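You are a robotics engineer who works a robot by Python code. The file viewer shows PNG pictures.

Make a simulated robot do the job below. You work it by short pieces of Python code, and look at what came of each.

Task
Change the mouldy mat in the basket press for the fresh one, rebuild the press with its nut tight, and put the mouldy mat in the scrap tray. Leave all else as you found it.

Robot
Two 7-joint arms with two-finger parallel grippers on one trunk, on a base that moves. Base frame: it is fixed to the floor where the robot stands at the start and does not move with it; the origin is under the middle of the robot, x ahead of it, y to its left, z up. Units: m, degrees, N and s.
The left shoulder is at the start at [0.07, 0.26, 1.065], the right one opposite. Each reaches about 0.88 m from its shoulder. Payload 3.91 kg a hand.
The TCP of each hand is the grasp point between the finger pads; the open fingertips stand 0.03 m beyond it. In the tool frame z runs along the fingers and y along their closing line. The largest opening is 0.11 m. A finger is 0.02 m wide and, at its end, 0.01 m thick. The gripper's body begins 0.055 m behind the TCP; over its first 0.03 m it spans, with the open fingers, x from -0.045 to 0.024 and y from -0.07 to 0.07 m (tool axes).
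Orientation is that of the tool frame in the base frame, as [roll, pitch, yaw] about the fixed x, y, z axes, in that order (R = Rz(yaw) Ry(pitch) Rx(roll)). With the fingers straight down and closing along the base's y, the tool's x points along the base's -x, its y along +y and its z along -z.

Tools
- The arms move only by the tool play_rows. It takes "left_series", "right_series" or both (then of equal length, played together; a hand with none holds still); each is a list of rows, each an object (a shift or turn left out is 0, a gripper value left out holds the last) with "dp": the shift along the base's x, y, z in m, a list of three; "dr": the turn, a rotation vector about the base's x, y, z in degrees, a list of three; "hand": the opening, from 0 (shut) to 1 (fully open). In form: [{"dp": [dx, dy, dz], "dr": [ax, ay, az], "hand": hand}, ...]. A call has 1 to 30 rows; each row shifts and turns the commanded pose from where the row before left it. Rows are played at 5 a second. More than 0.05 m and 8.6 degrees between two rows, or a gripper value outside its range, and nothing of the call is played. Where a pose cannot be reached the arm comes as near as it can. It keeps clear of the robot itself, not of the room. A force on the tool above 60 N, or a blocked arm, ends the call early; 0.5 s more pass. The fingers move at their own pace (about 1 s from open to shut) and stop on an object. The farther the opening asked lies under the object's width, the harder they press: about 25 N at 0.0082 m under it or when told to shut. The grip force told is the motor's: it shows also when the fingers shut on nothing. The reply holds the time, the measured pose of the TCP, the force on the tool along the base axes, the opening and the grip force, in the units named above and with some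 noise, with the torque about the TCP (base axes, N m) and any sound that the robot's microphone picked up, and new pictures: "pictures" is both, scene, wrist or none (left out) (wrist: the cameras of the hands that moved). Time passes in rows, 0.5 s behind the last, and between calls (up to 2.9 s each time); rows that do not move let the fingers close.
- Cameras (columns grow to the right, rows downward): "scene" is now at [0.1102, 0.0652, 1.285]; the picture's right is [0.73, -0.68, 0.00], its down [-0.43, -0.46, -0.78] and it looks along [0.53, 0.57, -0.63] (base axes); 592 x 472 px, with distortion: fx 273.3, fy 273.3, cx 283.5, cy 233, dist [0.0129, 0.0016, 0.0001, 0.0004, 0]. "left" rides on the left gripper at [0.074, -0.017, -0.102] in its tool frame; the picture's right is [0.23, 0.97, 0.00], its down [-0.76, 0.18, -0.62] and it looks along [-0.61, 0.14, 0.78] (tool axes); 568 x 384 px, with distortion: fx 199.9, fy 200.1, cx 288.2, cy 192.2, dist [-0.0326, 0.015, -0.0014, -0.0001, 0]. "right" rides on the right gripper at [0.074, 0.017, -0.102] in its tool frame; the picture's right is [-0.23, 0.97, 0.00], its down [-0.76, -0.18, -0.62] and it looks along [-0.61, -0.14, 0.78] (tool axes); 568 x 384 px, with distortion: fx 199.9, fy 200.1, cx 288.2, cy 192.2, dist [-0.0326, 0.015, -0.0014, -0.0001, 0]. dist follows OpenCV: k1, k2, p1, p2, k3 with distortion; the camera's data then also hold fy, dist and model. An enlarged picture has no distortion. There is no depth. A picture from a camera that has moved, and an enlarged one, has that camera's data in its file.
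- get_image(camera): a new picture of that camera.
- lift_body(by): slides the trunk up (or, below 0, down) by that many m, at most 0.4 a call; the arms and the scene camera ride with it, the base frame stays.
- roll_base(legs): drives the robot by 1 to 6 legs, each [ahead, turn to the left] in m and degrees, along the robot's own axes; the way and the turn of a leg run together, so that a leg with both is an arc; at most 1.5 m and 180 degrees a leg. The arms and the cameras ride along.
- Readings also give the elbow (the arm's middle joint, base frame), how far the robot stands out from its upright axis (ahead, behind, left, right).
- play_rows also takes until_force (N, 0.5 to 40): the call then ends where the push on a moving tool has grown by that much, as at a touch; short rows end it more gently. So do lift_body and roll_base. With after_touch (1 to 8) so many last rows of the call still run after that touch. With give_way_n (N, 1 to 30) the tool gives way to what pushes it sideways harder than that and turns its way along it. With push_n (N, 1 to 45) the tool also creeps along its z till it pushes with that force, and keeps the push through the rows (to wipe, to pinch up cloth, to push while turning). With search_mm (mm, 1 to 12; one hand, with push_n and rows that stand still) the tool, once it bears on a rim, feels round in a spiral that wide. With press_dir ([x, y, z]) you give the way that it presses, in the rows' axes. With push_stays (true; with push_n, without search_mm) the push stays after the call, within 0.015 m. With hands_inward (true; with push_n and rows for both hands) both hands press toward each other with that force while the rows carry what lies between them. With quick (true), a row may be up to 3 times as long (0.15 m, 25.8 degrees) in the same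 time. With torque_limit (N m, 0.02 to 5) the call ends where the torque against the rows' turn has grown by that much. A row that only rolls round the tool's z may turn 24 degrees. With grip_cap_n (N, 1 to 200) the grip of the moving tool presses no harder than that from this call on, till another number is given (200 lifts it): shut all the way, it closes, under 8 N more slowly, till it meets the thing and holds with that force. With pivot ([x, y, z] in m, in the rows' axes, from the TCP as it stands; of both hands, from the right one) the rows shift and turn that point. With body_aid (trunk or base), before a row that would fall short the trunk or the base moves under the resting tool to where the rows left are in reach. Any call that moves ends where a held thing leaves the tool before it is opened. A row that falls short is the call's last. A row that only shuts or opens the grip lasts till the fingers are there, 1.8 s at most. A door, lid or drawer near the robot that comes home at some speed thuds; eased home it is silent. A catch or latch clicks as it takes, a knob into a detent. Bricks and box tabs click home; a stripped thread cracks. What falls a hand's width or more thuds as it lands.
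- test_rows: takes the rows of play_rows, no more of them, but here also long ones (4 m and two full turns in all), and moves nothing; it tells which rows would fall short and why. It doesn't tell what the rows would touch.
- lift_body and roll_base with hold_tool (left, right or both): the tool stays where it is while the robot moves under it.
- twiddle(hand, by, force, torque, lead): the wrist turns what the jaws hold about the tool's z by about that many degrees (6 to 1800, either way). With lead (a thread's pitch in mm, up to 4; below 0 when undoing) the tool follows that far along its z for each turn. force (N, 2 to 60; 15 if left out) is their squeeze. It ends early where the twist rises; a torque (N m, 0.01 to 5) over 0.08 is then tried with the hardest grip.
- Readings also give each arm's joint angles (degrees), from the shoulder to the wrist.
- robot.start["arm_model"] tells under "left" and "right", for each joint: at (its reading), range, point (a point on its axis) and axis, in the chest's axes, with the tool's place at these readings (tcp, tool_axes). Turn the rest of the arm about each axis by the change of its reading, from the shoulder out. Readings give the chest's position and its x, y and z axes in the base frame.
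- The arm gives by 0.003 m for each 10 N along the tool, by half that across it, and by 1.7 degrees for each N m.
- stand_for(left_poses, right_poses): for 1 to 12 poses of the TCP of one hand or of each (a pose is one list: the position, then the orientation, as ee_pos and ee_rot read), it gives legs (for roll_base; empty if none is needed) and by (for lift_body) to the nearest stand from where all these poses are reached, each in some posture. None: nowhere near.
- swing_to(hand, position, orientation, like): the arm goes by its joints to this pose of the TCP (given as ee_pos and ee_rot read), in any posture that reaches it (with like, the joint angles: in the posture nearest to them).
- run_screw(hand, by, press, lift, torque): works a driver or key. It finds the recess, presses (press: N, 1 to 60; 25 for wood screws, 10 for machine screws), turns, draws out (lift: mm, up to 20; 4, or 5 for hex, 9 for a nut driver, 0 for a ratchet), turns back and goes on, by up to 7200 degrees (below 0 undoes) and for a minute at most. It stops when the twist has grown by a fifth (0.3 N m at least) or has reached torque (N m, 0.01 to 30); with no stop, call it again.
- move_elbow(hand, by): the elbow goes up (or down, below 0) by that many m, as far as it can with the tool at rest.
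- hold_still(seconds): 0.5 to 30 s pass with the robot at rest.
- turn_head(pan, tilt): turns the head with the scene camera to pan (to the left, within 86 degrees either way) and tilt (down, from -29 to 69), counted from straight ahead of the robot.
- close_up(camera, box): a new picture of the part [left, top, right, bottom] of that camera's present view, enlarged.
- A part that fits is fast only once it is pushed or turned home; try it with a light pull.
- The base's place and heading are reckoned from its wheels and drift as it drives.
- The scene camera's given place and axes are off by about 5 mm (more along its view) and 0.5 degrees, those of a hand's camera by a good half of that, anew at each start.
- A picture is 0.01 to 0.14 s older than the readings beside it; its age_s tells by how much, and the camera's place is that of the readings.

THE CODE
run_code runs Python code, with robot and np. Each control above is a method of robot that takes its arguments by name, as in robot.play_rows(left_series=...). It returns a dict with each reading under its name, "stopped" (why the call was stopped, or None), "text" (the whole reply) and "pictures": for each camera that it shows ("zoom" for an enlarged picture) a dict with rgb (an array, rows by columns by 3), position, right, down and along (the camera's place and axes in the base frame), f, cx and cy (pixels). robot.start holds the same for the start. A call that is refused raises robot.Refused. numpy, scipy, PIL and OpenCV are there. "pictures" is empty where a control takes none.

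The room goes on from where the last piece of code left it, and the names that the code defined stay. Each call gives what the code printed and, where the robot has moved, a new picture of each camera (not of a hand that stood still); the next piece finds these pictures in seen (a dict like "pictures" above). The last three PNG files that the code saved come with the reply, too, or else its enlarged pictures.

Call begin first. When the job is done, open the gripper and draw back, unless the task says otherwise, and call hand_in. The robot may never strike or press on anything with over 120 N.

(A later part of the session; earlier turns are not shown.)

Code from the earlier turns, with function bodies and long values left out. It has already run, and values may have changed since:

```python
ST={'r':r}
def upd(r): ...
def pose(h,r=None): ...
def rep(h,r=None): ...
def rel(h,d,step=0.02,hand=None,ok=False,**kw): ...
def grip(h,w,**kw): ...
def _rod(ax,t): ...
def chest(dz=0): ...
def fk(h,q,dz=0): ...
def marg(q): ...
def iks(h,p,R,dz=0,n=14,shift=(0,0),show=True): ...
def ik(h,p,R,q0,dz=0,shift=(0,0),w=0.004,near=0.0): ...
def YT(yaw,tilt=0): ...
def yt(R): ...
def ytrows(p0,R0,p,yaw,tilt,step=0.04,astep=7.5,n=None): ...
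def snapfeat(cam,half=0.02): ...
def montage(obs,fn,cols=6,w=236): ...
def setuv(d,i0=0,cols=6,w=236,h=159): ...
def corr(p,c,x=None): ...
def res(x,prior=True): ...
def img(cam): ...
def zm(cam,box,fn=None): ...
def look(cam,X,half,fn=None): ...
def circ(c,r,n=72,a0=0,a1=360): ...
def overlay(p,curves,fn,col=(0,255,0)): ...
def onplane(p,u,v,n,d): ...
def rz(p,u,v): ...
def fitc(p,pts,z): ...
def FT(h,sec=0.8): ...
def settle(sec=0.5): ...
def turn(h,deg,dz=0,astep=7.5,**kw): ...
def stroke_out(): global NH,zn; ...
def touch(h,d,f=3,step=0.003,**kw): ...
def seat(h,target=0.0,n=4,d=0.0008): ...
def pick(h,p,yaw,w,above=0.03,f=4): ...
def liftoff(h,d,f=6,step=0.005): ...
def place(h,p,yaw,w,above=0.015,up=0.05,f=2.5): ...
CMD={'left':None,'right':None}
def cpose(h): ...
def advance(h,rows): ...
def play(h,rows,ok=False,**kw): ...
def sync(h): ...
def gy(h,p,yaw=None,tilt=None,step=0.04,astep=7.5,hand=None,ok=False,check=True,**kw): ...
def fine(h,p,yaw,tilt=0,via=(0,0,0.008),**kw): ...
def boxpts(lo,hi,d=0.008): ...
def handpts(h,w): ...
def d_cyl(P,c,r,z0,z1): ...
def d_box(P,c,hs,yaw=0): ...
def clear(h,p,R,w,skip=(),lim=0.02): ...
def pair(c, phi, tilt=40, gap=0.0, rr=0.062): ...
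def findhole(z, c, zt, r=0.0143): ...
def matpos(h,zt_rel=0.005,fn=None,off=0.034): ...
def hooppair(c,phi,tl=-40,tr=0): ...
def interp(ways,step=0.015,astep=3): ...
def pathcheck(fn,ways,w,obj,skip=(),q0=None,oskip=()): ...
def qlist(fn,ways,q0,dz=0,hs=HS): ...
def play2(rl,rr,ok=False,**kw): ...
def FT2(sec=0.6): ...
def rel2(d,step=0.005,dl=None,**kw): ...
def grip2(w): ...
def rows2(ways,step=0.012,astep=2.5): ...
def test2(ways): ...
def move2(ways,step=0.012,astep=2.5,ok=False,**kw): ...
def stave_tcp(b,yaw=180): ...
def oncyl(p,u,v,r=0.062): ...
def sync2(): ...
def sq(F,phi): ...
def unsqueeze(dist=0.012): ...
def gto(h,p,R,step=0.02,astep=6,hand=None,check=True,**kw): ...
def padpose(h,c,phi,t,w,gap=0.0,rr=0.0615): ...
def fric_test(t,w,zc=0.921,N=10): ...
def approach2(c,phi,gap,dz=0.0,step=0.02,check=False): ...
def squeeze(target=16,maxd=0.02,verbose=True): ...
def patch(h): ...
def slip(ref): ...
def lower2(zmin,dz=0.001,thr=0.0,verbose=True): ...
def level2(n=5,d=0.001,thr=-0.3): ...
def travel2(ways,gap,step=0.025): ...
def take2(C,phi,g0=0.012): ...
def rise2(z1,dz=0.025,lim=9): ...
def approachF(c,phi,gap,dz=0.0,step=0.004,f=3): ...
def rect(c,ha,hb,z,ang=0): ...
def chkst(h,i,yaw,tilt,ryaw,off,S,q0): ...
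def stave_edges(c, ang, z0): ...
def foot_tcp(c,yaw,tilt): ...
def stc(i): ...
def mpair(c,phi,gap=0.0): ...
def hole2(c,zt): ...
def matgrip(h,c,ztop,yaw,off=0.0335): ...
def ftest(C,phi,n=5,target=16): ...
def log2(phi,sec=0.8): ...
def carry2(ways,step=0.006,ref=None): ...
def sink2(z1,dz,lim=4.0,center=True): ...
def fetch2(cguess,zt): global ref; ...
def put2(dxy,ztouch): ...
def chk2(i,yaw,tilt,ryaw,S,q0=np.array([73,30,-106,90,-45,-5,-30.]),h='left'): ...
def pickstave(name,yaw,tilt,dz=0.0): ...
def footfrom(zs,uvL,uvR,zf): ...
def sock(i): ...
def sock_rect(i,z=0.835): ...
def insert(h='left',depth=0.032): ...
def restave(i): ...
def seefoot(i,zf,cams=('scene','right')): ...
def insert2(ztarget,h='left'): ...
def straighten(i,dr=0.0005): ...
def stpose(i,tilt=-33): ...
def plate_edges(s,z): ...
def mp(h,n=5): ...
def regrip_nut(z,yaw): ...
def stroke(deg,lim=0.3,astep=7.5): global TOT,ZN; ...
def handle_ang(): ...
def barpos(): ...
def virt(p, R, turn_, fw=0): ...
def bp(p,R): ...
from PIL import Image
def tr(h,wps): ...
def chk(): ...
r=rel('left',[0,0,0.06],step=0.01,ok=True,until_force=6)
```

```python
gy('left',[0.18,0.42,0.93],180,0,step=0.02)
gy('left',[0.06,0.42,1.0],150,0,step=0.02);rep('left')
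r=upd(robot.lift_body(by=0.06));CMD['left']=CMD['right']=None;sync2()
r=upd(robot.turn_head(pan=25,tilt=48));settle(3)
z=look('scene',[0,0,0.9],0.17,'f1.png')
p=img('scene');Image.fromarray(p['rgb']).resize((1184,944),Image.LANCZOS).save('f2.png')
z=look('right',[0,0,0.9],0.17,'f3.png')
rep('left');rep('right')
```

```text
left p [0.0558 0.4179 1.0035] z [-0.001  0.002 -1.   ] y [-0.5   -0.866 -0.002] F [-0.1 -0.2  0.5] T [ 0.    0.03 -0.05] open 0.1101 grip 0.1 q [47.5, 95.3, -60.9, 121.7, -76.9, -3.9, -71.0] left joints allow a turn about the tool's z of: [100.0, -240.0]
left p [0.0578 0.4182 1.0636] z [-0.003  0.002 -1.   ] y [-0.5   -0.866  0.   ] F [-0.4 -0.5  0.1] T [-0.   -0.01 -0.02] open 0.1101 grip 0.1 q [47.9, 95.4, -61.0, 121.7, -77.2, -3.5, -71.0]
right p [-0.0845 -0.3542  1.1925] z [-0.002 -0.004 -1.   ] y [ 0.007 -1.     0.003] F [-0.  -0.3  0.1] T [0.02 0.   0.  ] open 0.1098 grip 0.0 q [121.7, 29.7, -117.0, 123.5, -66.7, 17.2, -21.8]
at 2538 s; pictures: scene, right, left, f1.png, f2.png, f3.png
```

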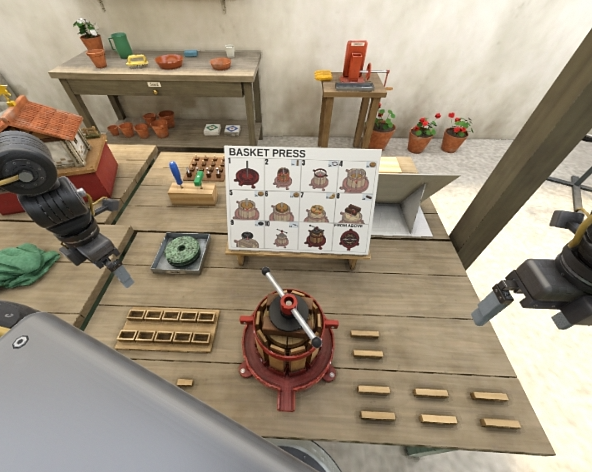

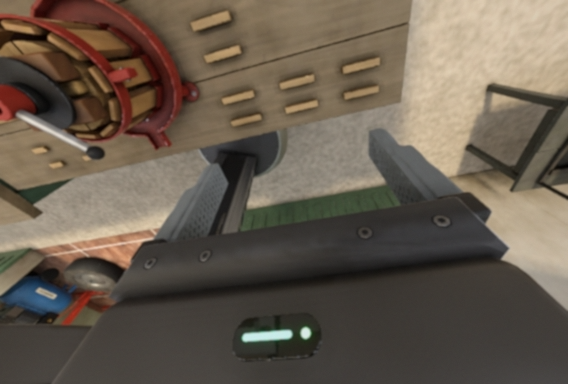

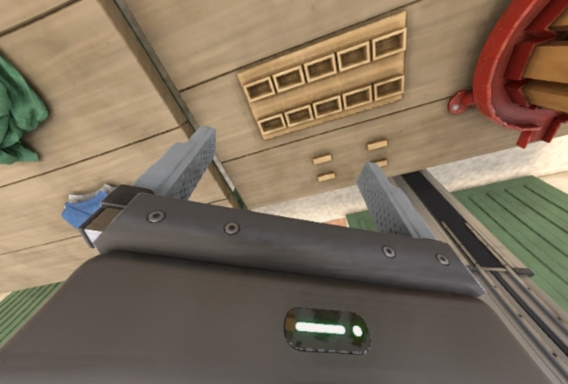

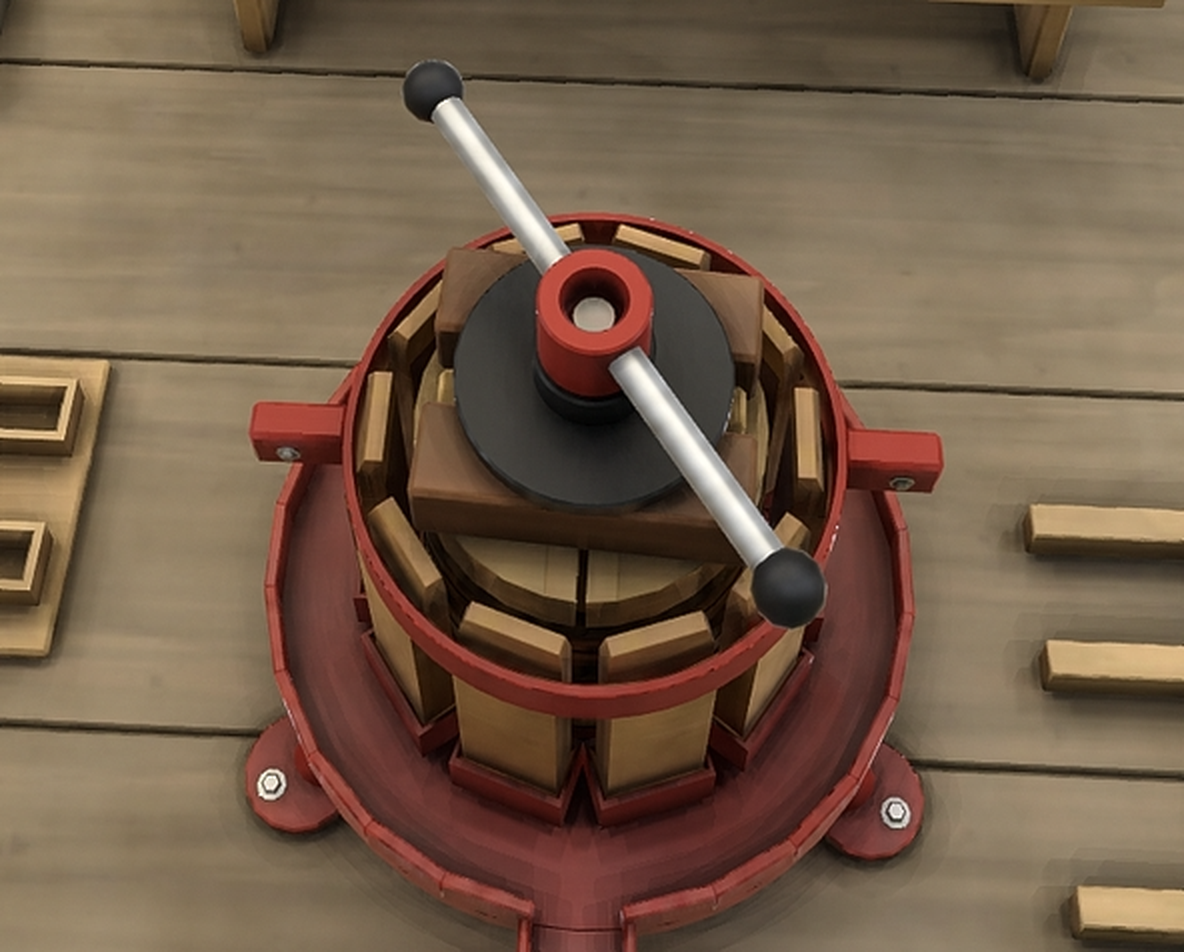

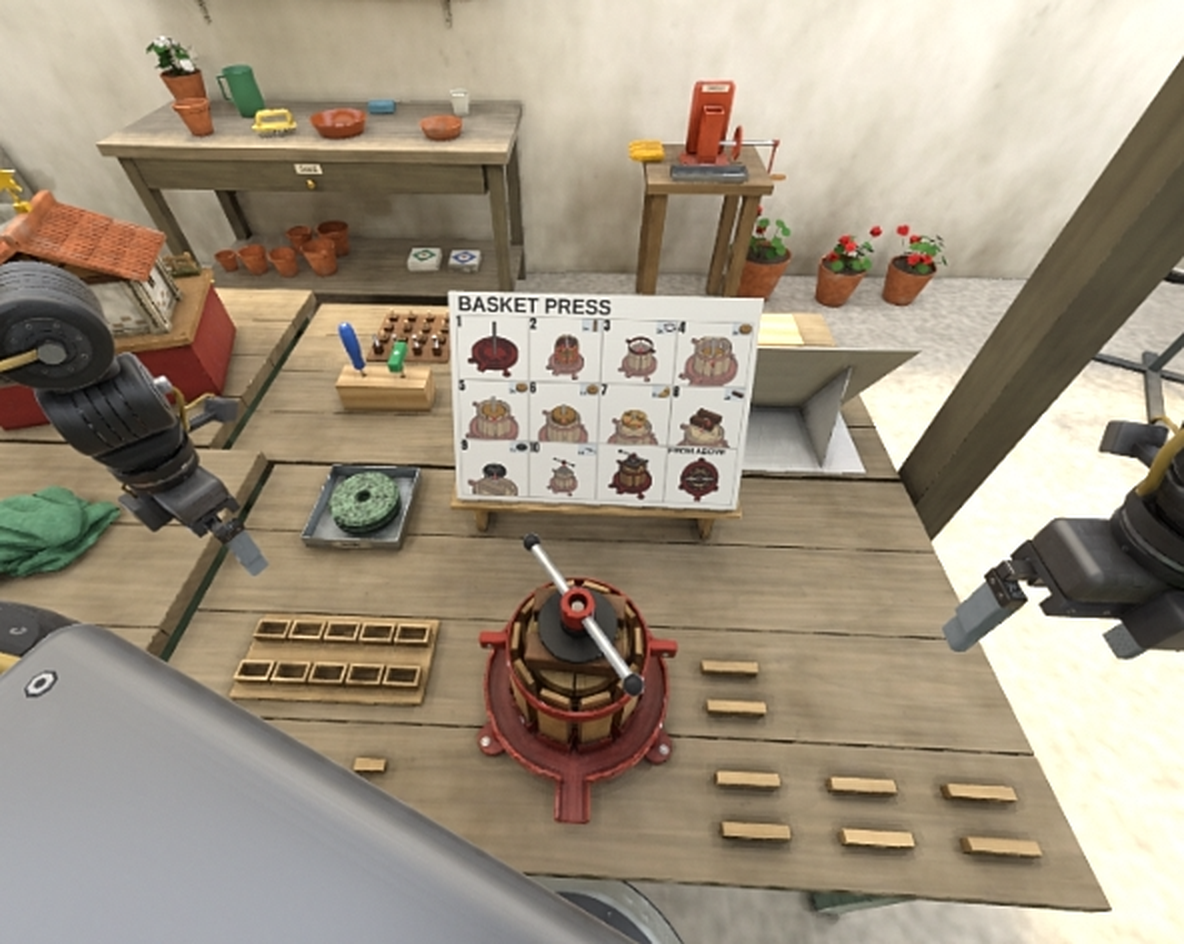

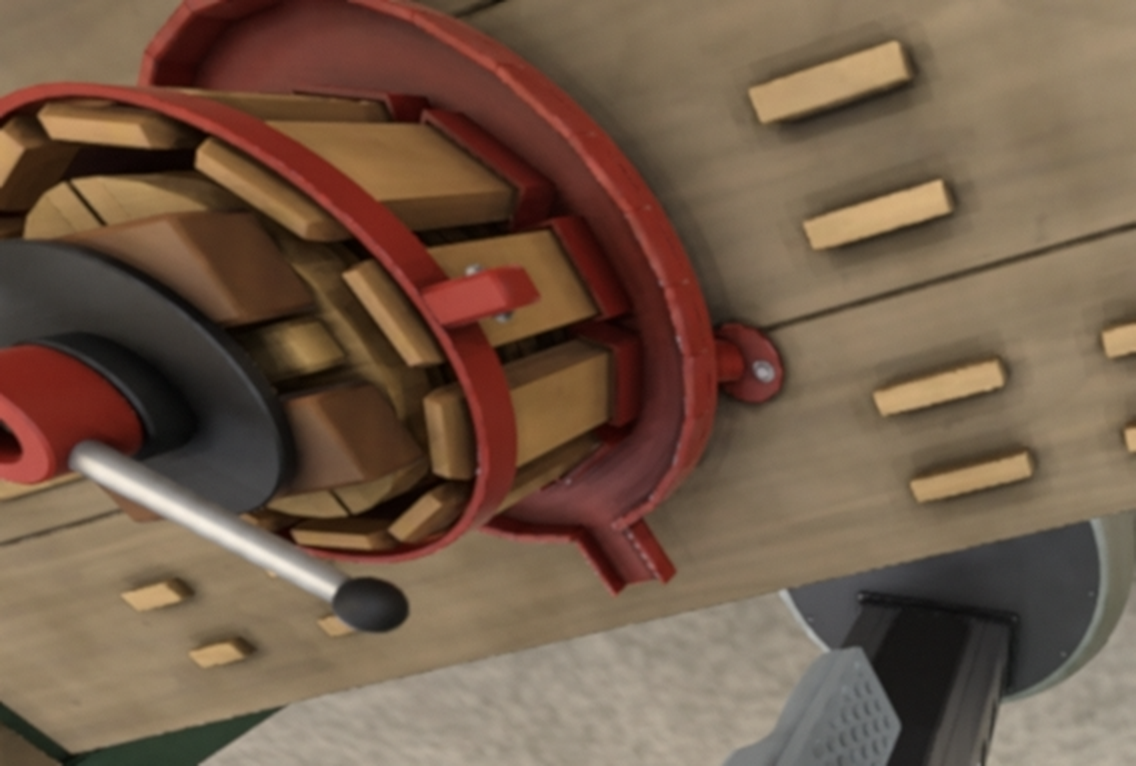

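Request:
hand_in()

```text
Handed in.
```

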